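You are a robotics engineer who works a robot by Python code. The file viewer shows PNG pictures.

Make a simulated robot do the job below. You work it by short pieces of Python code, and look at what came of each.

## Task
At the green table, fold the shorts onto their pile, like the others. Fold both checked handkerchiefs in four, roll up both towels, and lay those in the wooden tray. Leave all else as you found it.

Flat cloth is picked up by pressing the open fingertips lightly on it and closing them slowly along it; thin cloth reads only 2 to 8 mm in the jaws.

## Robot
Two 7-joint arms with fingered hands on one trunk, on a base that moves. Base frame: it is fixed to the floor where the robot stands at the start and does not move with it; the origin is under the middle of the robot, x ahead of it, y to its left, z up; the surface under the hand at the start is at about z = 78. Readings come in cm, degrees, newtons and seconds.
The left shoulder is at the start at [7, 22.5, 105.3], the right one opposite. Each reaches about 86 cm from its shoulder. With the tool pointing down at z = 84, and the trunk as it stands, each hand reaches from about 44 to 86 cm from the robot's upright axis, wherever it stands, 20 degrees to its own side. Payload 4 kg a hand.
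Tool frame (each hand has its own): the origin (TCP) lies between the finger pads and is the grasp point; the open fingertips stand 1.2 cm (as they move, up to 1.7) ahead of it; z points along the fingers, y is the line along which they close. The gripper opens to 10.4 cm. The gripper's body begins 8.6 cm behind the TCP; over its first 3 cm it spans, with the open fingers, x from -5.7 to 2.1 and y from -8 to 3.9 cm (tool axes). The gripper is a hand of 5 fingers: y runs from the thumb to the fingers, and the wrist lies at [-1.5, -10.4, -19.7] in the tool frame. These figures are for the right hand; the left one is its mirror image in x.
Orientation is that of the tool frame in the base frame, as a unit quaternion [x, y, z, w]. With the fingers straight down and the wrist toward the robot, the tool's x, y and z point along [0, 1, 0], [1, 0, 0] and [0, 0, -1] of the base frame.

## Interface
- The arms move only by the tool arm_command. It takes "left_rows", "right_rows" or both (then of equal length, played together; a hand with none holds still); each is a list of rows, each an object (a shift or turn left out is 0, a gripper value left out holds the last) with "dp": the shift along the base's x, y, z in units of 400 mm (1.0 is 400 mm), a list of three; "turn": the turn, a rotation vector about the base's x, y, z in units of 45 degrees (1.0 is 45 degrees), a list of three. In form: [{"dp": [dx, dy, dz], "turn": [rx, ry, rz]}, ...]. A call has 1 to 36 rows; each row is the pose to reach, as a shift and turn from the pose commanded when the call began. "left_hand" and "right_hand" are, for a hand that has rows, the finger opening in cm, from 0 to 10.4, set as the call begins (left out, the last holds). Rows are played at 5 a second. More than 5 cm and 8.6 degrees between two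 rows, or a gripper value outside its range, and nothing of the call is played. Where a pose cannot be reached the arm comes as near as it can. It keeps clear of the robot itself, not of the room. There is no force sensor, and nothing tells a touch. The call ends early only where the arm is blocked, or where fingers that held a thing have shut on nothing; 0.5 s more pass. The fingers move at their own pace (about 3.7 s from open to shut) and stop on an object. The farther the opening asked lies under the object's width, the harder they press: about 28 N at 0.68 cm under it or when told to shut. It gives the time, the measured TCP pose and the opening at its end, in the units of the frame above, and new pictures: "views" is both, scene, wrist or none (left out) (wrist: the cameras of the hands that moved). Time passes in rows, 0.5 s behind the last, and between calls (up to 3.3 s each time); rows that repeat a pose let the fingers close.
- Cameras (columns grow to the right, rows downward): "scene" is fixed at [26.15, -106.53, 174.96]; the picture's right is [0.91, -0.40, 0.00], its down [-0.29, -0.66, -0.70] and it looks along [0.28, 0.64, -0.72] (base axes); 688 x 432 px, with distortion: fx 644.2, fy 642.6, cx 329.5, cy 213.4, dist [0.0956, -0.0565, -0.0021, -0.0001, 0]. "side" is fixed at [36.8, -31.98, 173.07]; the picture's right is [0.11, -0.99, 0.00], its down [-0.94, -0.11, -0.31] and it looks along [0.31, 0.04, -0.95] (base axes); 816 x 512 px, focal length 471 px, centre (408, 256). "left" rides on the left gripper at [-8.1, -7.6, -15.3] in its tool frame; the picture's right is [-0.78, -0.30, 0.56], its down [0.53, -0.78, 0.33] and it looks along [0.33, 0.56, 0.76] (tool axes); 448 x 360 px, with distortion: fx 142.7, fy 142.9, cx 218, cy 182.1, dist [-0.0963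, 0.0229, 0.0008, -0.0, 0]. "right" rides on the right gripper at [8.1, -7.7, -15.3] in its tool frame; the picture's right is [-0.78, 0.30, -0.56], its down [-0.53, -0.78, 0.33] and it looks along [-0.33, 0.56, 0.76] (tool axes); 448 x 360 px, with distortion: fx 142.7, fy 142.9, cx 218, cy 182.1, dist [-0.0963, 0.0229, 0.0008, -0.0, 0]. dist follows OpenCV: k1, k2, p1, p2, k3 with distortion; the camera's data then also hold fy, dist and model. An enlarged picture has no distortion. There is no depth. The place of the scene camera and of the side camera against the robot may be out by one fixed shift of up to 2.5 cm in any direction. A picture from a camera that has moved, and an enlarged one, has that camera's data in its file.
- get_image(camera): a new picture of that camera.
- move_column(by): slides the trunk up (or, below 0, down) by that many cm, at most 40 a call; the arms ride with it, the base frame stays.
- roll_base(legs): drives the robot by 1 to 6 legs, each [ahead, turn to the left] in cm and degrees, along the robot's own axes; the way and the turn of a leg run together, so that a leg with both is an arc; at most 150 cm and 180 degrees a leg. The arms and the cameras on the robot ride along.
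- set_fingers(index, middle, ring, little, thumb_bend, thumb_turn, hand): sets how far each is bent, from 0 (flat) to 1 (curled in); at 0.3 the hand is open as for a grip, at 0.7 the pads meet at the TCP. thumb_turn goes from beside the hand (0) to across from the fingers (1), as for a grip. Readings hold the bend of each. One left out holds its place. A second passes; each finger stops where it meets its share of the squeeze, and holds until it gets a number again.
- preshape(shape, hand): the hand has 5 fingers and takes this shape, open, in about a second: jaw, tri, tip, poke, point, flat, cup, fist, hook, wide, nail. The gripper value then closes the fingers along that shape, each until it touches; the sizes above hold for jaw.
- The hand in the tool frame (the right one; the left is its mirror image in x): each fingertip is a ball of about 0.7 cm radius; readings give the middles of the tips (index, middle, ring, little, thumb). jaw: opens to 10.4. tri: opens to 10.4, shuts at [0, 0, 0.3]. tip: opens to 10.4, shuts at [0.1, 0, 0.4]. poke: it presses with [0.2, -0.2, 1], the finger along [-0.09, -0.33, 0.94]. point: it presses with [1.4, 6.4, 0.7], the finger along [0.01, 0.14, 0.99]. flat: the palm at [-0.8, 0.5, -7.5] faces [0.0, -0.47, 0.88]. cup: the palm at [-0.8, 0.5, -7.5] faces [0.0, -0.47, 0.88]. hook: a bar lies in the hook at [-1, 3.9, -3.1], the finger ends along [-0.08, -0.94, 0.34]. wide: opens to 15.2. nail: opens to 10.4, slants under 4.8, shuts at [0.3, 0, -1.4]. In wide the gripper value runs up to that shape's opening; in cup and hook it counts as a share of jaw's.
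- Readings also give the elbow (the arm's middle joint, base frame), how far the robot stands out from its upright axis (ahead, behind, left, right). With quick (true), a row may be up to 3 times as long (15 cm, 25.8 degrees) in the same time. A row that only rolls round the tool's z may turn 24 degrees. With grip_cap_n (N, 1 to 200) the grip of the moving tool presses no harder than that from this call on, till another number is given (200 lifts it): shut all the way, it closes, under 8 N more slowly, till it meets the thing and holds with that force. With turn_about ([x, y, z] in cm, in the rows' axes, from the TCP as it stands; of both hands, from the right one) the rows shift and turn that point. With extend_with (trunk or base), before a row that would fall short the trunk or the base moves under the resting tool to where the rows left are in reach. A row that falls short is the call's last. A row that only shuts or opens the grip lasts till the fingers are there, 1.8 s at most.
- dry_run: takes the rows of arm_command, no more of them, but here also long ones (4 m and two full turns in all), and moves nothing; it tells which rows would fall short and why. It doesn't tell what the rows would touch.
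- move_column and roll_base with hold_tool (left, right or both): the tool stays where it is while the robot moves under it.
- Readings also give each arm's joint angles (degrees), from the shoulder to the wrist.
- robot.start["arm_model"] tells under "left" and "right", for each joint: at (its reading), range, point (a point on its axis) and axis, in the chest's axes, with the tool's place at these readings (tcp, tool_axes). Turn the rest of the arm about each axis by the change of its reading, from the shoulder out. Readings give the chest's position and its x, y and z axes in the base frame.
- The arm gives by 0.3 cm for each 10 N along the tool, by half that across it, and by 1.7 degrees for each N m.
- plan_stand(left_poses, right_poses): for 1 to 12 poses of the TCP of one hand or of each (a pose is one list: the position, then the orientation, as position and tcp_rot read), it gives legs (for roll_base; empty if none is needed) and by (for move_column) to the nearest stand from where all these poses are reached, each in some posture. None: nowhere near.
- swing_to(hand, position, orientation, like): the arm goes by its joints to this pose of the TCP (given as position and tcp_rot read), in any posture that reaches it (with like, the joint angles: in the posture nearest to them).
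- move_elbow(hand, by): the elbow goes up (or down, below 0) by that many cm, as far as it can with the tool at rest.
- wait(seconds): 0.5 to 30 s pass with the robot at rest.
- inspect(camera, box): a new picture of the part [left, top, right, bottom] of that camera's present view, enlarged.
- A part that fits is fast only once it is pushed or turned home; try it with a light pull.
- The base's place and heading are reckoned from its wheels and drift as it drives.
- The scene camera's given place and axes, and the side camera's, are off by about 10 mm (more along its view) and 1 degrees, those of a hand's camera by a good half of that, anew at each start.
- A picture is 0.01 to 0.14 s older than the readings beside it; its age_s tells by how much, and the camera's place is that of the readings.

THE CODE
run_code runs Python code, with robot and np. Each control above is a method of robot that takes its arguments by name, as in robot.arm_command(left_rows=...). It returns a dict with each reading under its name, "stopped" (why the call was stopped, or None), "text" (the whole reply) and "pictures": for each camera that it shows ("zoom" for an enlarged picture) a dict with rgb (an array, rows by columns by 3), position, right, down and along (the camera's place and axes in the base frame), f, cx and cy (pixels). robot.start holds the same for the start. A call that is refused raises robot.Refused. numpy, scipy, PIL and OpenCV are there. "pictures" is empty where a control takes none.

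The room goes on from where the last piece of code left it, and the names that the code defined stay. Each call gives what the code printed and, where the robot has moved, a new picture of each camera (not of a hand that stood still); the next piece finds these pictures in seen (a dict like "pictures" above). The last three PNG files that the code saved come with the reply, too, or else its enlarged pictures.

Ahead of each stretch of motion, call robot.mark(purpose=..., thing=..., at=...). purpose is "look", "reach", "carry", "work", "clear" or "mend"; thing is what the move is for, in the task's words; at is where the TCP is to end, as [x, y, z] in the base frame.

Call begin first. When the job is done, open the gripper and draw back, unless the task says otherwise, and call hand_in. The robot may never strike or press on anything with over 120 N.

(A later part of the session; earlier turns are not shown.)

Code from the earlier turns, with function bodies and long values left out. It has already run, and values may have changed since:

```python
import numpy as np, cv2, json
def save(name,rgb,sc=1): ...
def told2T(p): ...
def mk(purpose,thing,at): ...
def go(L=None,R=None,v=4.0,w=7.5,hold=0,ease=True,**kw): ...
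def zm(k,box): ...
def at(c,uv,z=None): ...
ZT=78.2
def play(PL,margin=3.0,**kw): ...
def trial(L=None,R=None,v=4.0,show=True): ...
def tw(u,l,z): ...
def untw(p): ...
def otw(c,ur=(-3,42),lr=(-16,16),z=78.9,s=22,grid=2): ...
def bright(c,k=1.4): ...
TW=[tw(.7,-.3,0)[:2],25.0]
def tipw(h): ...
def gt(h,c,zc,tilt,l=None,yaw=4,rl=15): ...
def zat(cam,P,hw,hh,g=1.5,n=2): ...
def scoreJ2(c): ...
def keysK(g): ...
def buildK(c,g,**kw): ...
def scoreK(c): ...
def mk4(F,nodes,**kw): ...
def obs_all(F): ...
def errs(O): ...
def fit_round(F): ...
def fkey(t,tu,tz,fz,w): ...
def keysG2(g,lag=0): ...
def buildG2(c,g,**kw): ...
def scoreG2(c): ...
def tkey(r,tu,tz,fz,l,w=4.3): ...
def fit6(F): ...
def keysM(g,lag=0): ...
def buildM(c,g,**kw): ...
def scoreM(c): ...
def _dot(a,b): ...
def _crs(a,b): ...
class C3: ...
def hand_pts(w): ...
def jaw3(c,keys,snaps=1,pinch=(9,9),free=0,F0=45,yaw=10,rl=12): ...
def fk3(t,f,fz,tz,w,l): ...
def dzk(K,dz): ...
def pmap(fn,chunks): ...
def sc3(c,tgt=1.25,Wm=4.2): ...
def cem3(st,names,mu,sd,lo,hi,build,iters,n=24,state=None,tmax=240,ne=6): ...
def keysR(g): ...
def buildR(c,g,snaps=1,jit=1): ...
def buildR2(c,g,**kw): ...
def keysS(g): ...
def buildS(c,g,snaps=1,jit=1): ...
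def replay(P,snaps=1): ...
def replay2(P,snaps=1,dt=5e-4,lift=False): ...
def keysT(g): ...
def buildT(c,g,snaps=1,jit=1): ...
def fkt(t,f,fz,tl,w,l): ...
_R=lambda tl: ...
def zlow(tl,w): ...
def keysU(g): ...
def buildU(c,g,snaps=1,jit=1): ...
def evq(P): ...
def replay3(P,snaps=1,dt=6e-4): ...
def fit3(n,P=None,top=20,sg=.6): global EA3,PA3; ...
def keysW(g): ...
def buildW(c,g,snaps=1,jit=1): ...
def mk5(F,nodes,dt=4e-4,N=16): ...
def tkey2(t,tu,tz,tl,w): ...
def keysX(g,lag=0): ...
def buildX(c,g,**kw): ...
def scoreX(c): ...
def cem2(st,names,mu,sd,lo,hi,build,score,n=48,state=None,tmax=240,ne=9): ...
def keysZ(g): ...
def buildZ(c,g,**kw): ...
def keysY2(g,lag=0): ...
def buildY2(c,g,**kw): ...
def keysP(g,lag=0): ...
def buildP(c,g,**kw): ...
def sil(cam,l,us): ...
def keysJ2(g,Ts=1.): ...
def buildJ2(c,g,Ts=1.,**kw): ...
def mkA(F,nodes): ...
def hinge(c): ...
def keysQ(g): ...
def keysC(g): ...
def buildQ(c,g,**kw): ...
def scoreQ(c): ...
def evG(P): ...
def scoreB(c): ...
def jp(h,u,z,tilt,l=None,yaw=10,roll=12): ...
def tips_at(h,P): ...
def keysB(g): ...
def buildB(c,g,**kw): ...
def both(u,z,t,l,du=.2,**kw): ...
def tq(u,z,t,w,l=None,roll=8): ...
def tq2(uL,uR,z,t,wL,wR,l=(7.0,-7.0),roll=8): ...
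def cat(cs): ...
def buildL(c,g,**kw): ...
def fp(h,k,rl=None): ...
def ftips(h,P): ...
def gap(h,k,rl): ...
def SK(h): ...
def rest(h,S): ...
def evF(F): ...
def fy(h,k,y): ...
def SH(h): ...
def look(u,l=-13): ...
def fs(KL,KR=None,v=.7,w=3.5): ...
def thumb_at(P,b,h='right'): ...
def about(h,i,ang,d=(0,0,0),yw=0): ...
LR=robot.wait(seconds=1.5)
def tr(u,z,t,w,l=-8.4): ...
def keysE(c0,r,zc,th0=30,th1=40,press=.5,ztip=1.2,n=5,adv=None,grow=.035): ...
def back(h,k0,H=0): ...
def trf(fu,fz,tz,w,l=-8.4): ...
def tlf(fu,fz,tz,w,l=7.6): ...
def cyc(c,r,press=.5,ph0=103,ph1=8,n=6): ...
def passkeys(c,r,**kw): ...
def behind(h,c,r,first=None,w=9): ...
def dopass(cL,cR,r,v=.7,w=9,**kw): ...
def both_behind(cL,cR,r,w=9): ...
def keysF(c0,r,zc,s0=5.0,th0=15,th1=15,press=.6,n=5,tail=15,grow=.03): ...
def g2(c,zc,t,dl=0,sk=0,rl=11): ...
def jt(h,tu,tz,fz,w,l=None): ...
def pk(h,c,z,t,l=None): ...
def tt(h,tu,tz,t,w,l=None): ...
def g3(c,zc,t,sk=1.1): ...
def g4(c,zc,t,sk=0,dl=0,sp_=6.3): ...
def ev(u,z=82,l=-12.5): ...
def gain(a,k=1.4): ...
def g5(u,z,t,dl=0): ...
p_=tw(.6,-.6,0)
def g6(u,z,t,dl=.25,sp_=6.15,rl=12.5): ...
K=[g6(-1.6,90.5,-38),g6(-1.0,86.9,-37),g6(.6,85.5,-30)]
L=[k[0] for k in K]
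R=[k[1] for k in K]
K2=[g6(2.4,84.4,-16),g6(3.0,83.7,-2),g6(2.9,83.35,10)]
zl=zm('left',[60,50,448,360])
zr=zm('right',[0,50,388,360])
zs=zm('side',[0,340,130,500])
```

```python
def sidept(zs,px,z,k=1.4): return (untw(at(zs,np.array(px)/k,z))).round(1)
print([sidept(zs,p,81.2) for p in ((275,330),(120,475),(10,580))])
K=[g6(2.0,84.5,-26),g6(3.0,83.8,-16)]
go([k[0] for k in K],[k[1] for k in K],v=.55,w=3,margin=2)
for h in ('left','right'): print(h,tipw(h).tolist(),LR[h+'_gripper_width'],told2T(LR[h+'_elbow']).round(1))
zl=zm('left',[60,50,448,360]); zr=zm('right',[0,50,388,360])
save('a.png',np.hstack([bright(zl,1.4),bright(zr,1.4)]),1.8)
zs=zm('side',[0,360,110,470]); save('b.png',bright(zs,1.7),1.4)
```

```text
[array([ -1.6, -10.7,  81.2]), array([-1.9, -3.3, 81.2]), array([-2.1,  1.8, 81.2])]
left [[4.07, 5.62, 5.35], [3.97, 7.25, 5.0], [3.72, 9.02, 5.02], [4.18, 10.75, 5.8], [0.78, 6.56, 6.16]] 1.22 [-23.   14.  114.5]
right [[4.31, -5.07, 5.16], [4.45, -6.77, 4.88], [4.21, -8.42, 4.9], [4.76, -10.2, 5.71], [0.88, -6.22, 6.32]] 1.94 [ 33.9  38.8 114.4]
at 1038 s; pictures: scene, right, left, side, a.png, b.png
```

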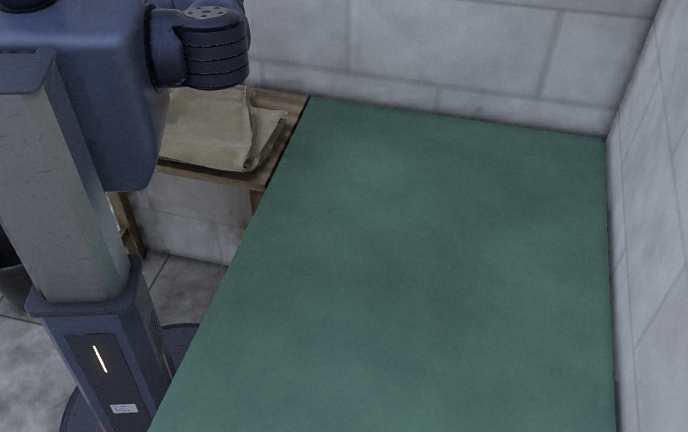

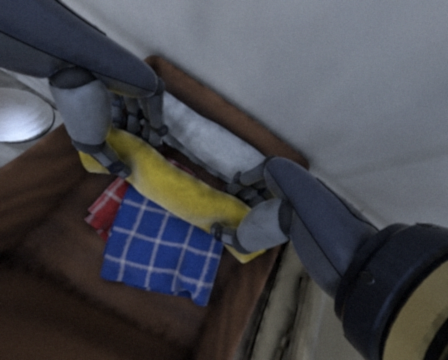

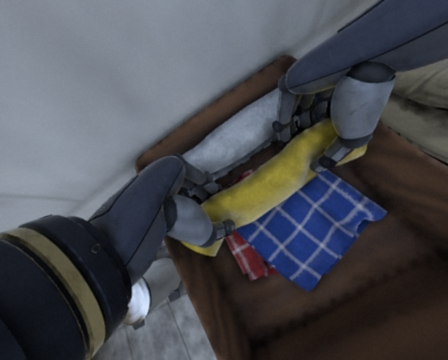

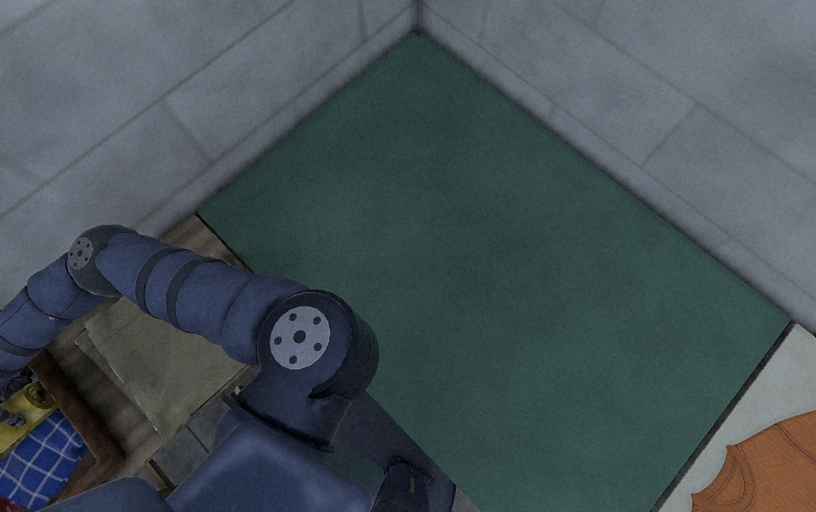

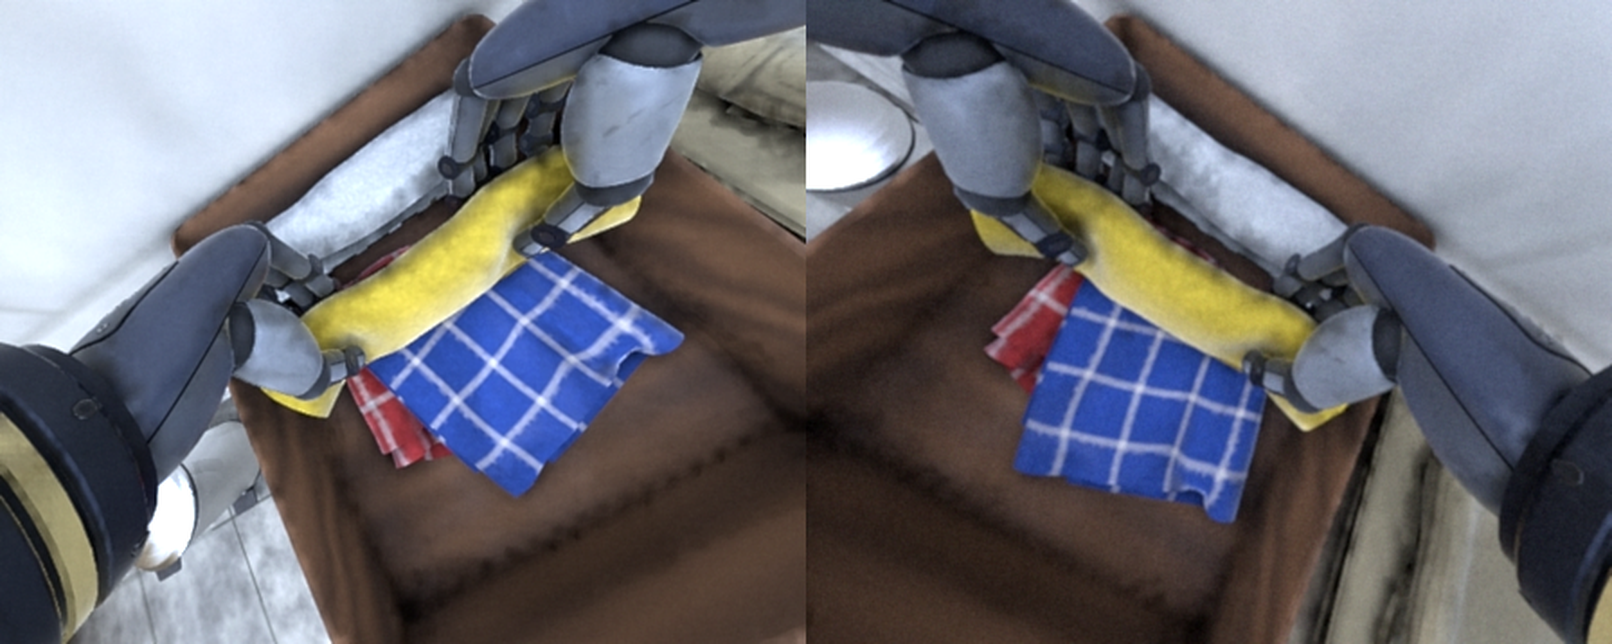

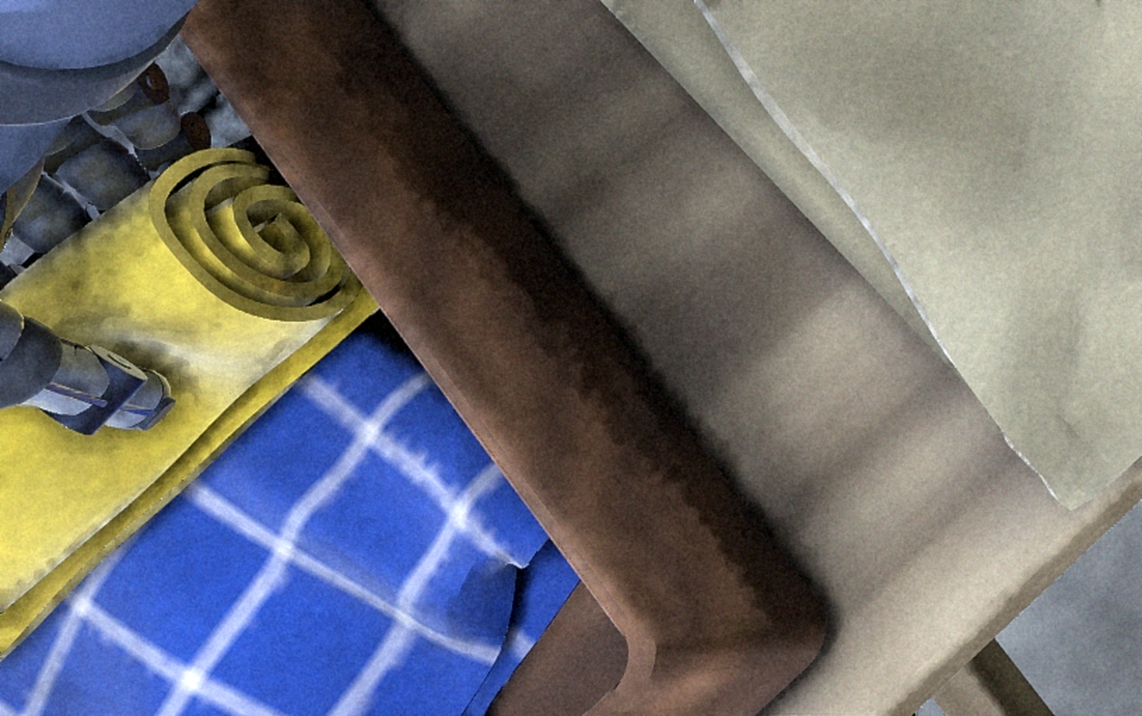

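```python
K=[g6(3.1,83.2,-5),g6(3.0,82.75,5)]
mk('carry','yellow towel roll',K[-1][0][0])
go([k[0] for k in K],[k[1] for k in K],v=.55,w=3.5,margin=2)
mk('clear','yellow towel roll',g6(2.7,83.4,5)[0][0])
K=[g6(3.0-.3*i/11,82.75+.55*max(0,i-3)/8,5) for i in range(1,12)]
play({'left':[k[0] for k in K],'right':[k[1] for k in K]},grip_cap_n=200,lh=7.2,rh=7.2,margin=2)
for h in ('left','right'): print(h,tipw(h).tolist(),LR[h+'_gripper_width'],told2T(LR[h+'_elbow']).round(1))
zl=zm('left',[60,50,448,360]); zr=zm('right',[0,50,388,360])
save('a.png',np.hstack([bright(zl,1.4),bright(zr,1.4)]),1.8)
zs=zm('side',[0,360,110,470]); save('b.png',bright(zs,1.7),1.4)
```

```text
left [[6.92, 5.18, 5.55], [7.18, 6.71, 5.25], [7.4, 8.52, 5.29], [7.76, 10.15, 6.26], [-1.59, 6.93, 4.75]] 7.38 [-26.1   7.6 113.6]
right [[6.87, -4.61, 5.5], [7.13, -6.29, 5.2], [7.37, -8.01, 5.26], [7.73, -9.75, 6.34], [-1.57, -6.47, 4.8]] 7.06 [ 33.9  38.1 112.4]
at 1044 s; pictures: scene, right, left, side, a.png, b.png
```

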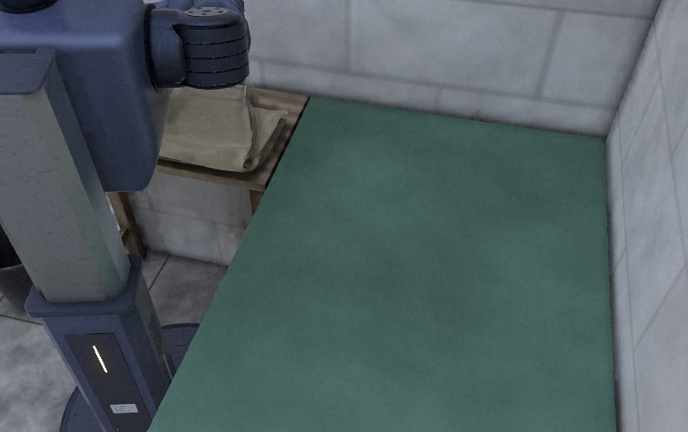

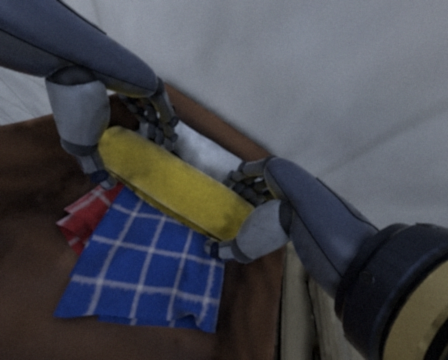

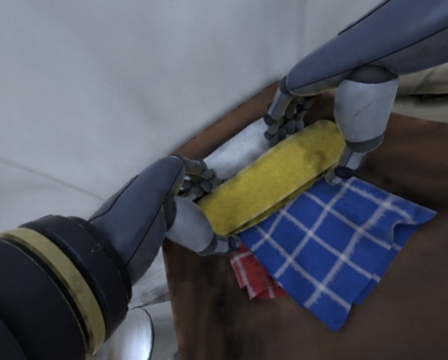

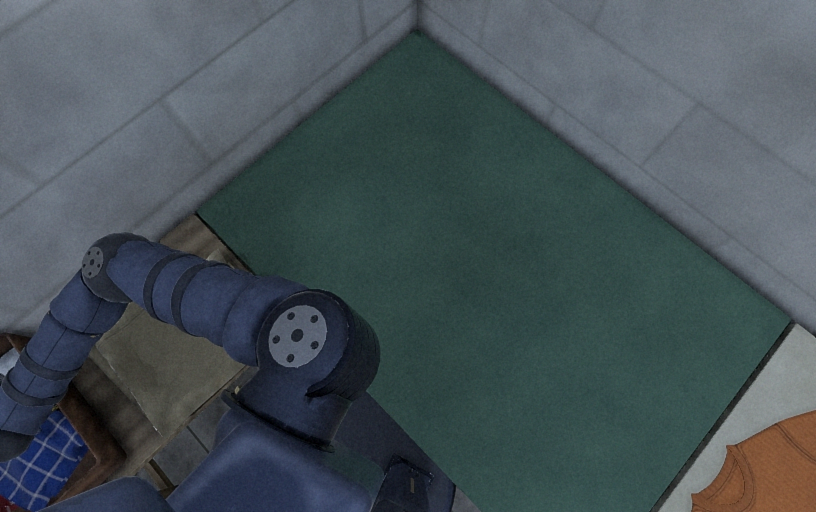

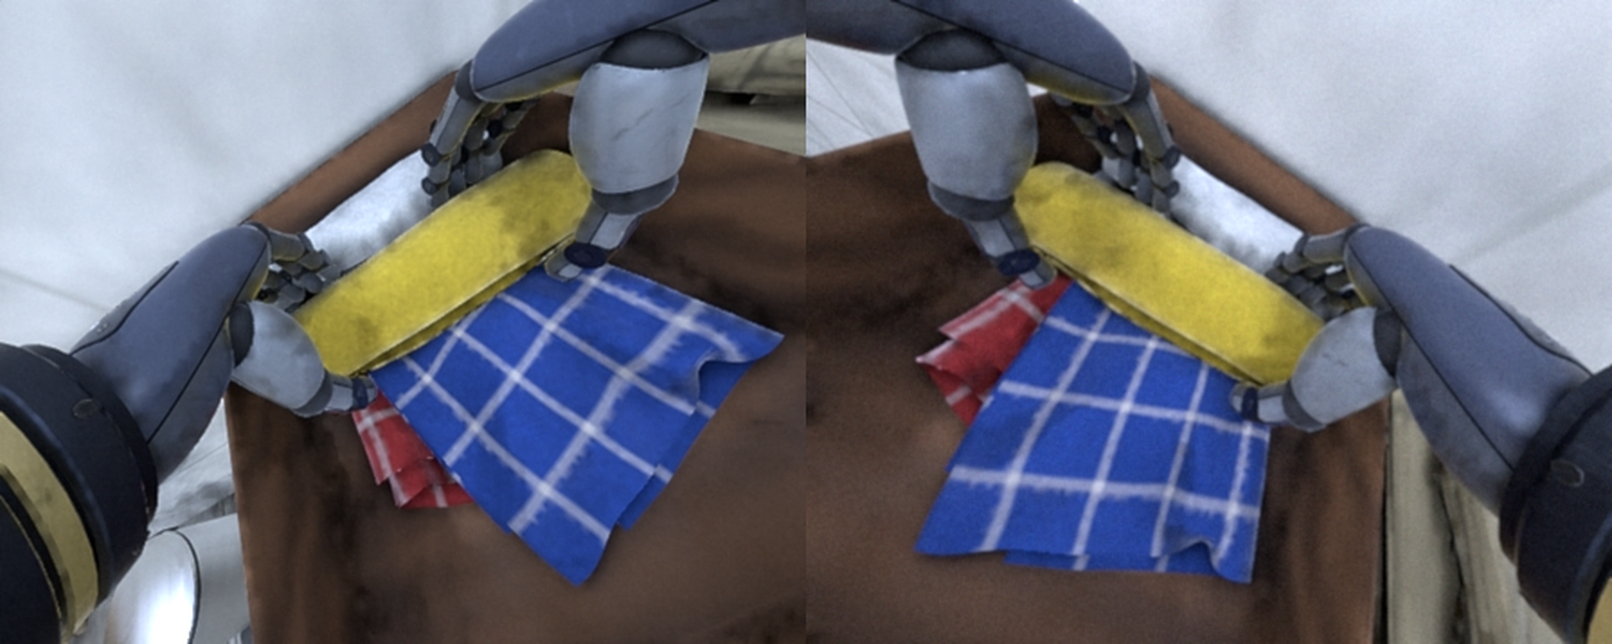

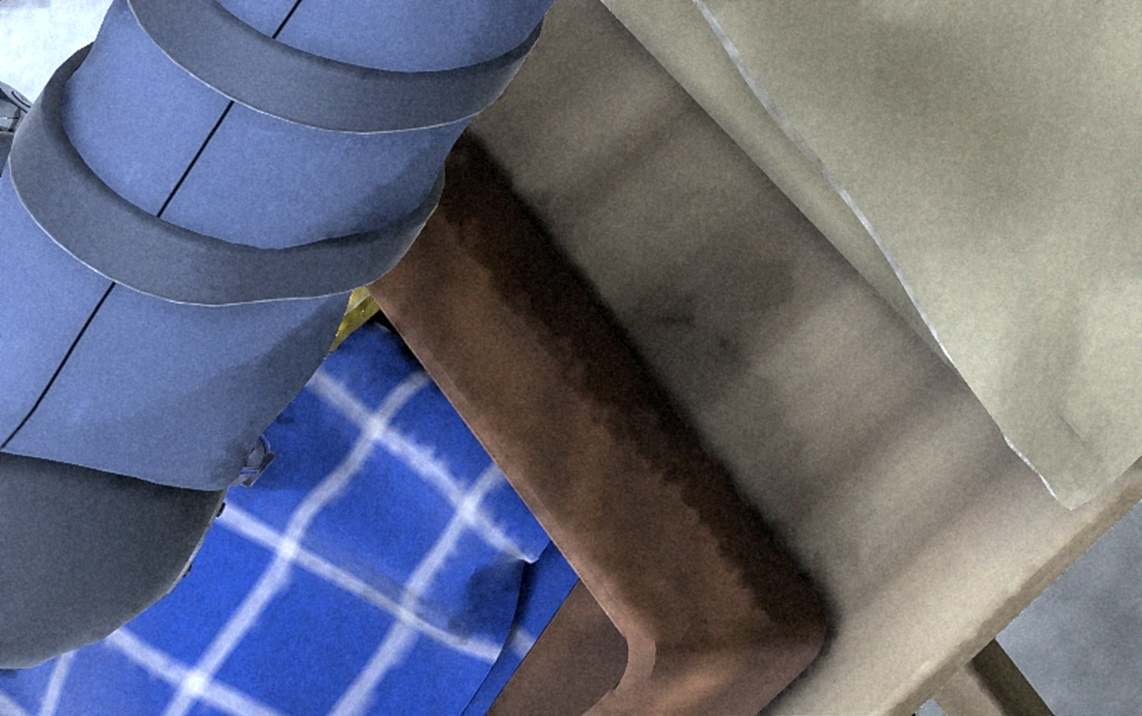

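```python
K=[g6(2.7,86.5,5),g6(2.4,90,4),g6(-3,99,-14,sp_=9)]
L=[k[0] for k in K]; R=[k[1] for k in K]
mk('clear','yellow towel roll',L[-1][0])
if trial(L,R,v=1.5): go(L,R,v=[.8,1.3,2.0],w=4,margin=2)
for h in ('left','right'): print(h,tipw(h).tolist(),LR[h+'_gripper_width'],told2T(LR[h+'_elbow']).round(1))
zl=zm('left',[130,70,380,320]); zr=zm('right',[60,70,310,320])
save('a.png',np.hstack([bright(zl,1.4),bright(zr,1.4)]),1.5)
save('pr.png',np.hstack([gain(otw(c,ur=(-18,19),lr=(-18,18),z=83,s=20),1.3) for c in (zl,zr)]),1)
zs=zm('side',[0,320,190,512]); save('b.png',bright(zs,1.6),1.4)
```

```text
13 rows: every row is in reach
    left [ 87.  57. -90.  85. 100. -63.   6.] [-28.   6. 121.] (np.float64(10.9), 'wrist/tray', 0)
    right [ 86.   8. -90.  91.  61. -79. 101.] [ 39.  41. 120.] (np.float64(10.9), 'wrist/tray', 0)
left [[1.07, 8.06, 19.81], [1.22, 9.59, 19.45], [1.45, 11.4, 19.42], [2.11, 13.02, 20.23], [-7.24, 9.83, 21.81]] 7.38 [-28.1   5.9 121.5]
right [[1.1, -7.39, 19.79], [1.26, -9.07, 19.43], [1.51, -10.79, 19.41], [2.21, -12.52, 20.32], [-7.11, -9.28, 21.89]] 7.06 [ 38.4  41.2 119.9]
at 1048 s; pictures: scene, right, left, side, a.png, pr.png, b.png
```

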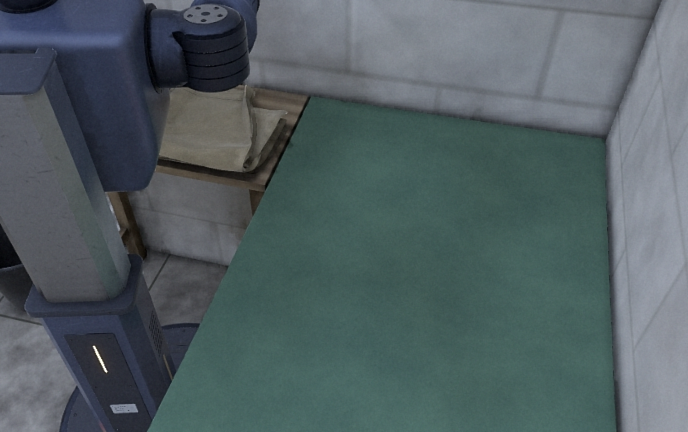

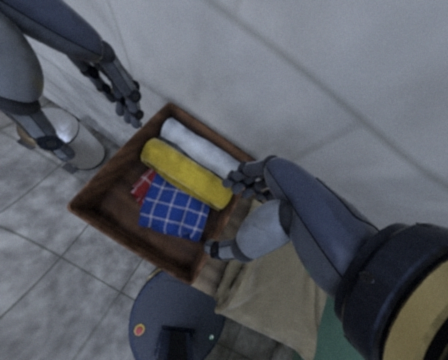

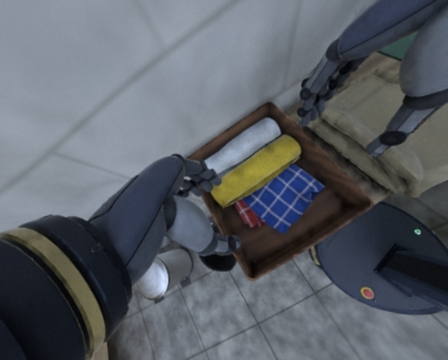

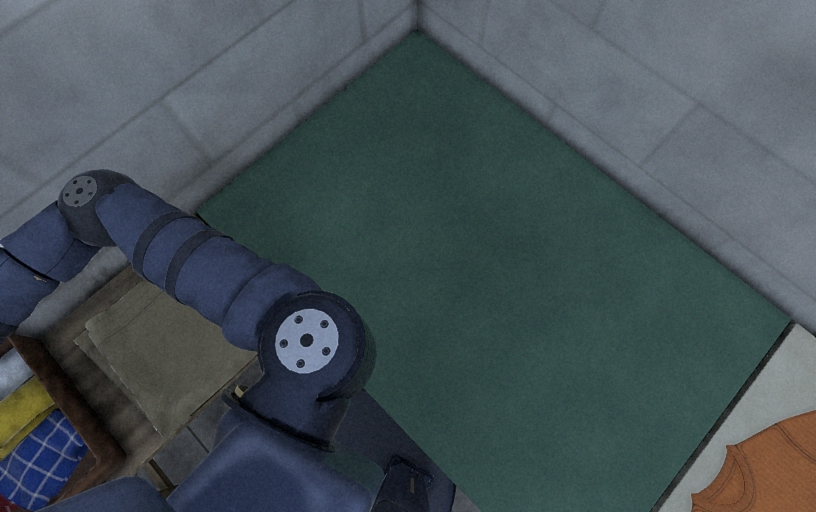

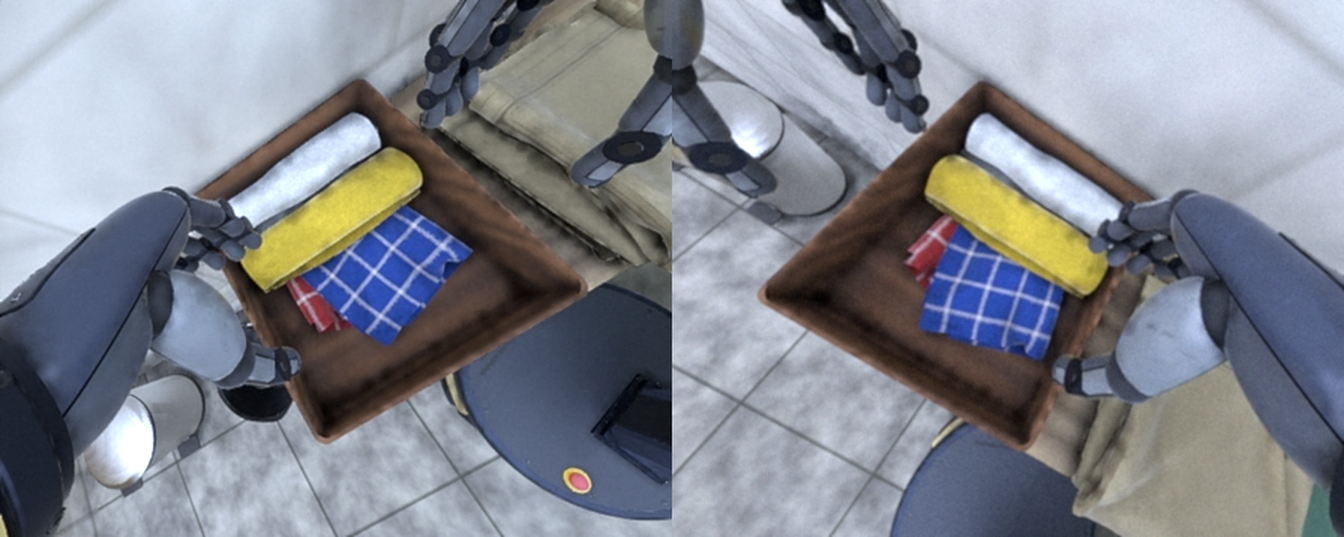

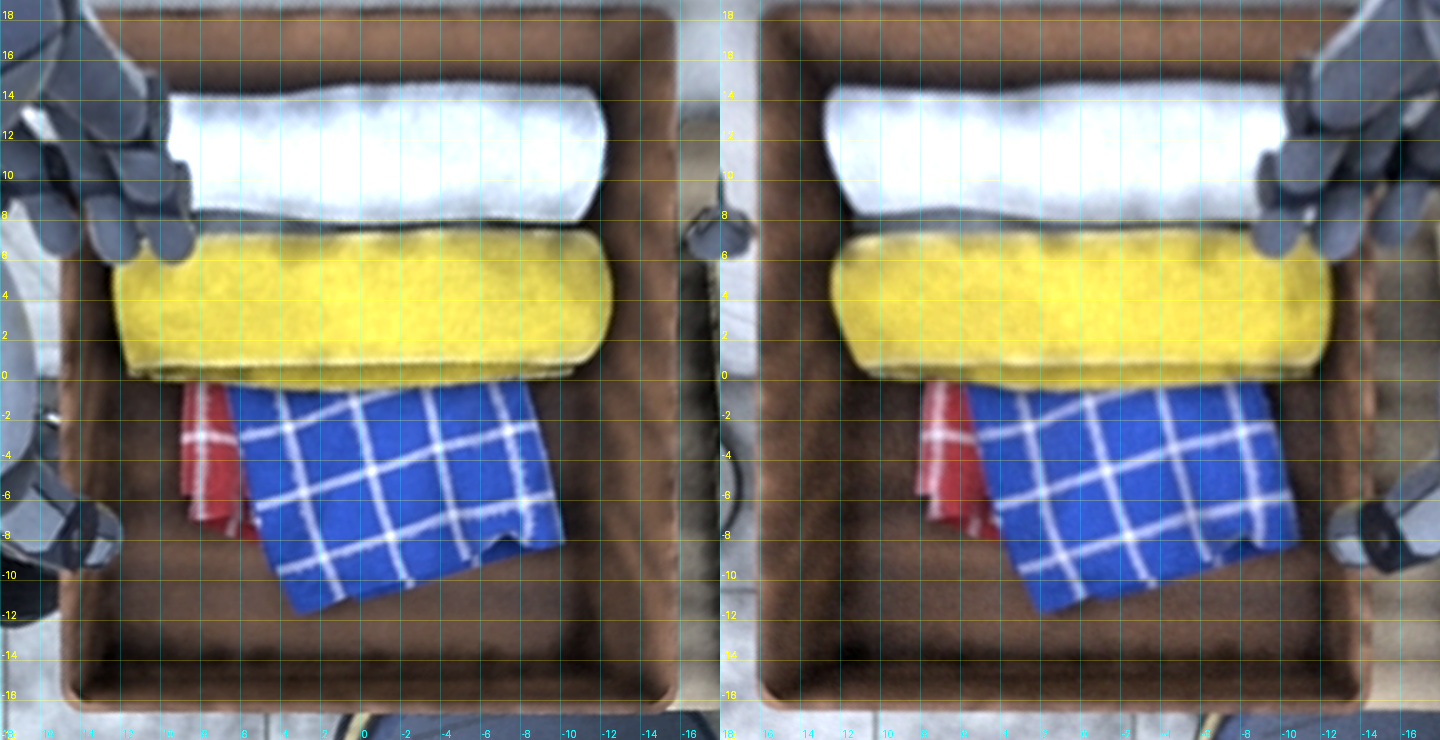

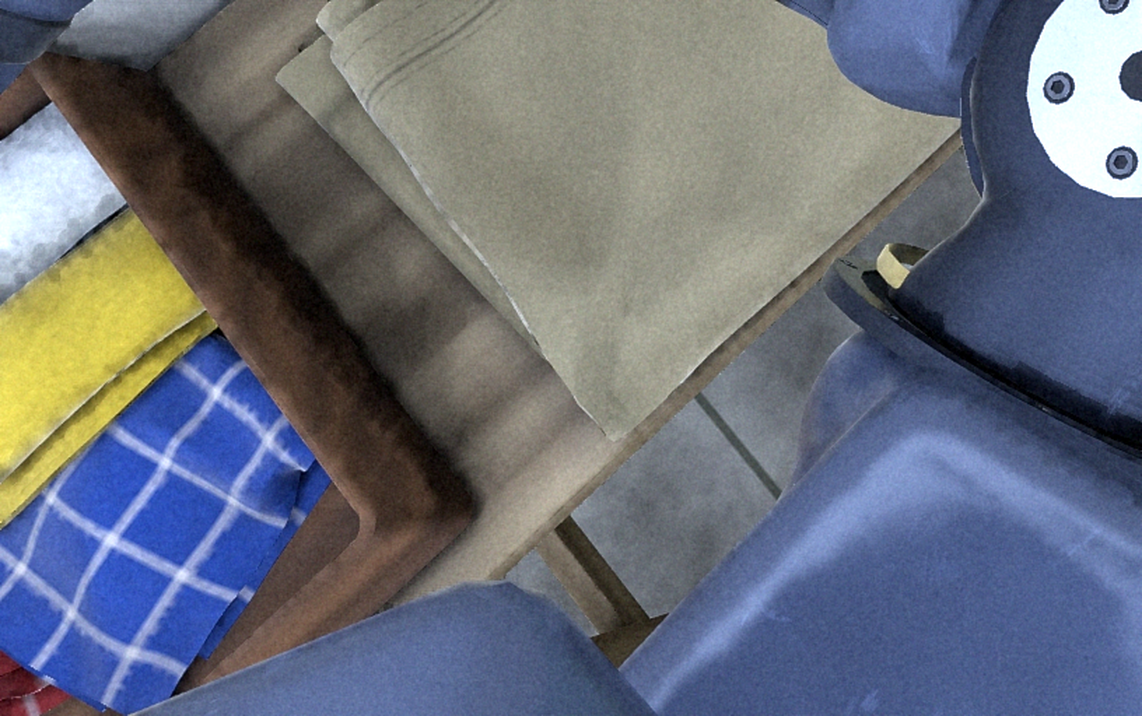

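```python
o0=np.hstack([gain(otw(c,ur=(-18,19),lr=(-18,18),z=83,s=20),1.3) for c in (zl,zr)])
LR=robot.wait(seconds=4)
zl=zm('left',[130,70,380,320]); zr=zm('right',[60,70,310,320])
o1=np.hstack([gain(otw(c,ur=(-18,19),lr=(-18,18),z=83,s=20),1.3) for c in (zl,zr)])
def yel(o):
    o=o[:,:720].astype(float); m=(o[...,0]>170)&(o[...,1]>160)&(o[...,2]<140); m[:, :130]=0; m[:, 600:]=0
    m=cv2.morphologyEx(m.astype(np.uint8),cv2.MORPH_OPEN,np.ones((5,5),np.uint8)); y,x=np.nonzero(m); return np.round([19-y.mean()/20,19-y.min()/20,19-y.max()/20],2)
import cv2
print(yel(o0),yel(o1))
save('pr.png',o1,1)
save('b.png',bright(zm('scene',[140,60,330,200]),1.4),1.3)
```

```text
[ 3.8   7.4  -0.35] [ 3.77  7.45 -0.4 ]
at 1052 s; pictures: scene, side, pr.png, b.png
```

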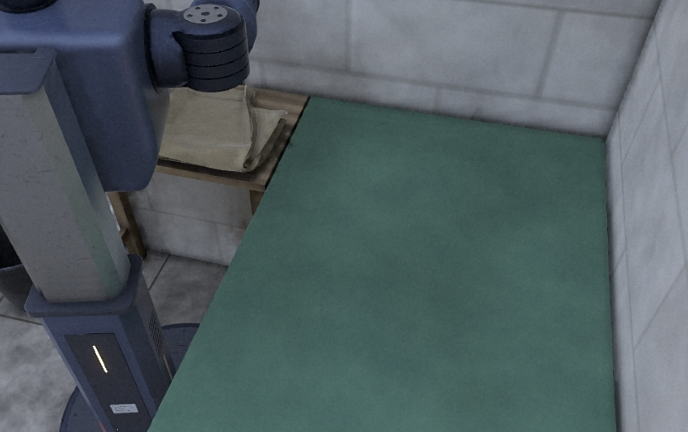

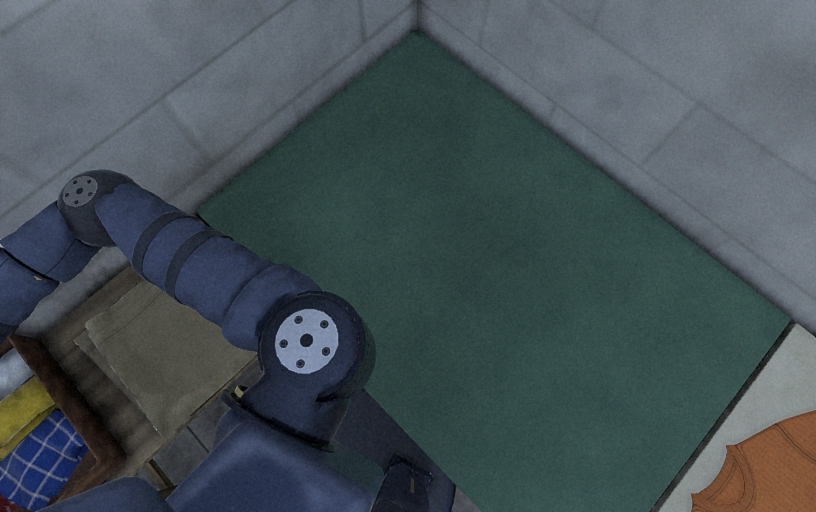

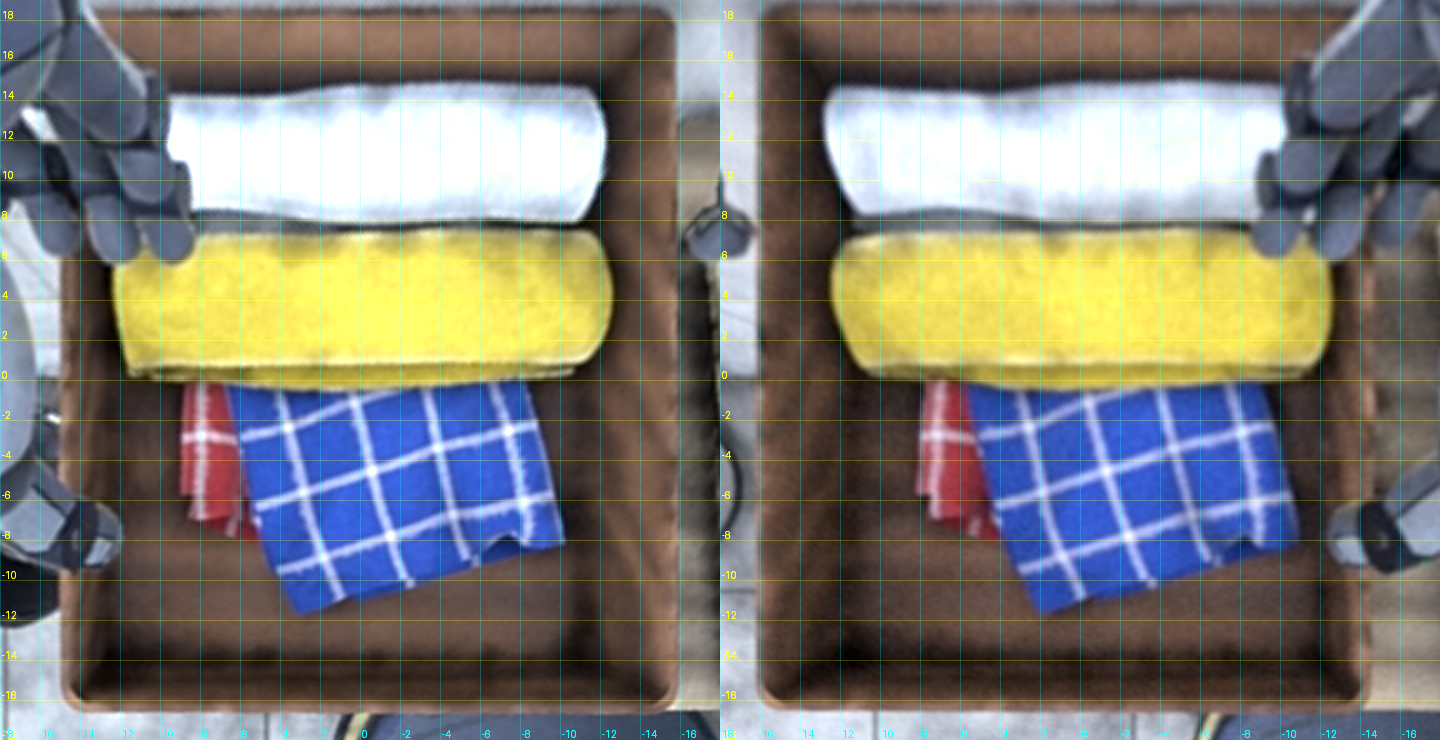

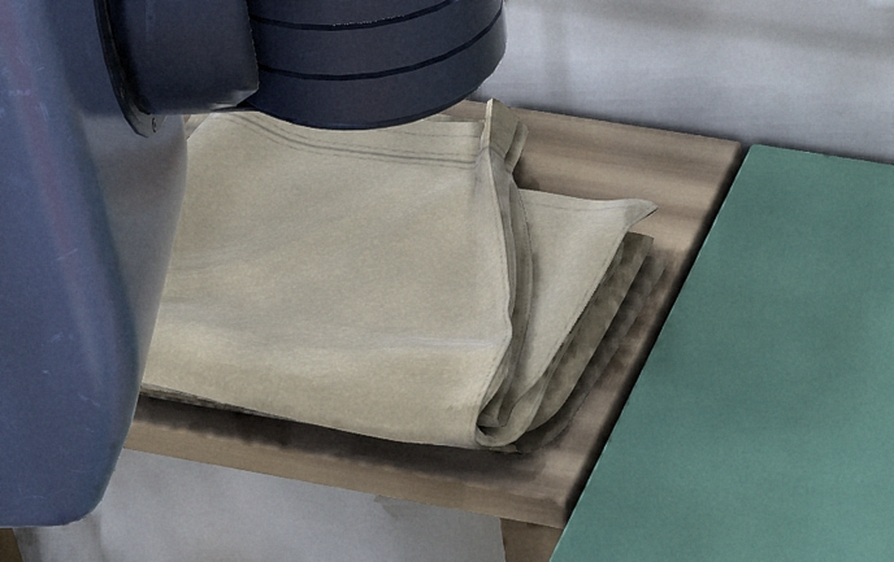

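Request:
hand_in()

```text
Handed in.
```

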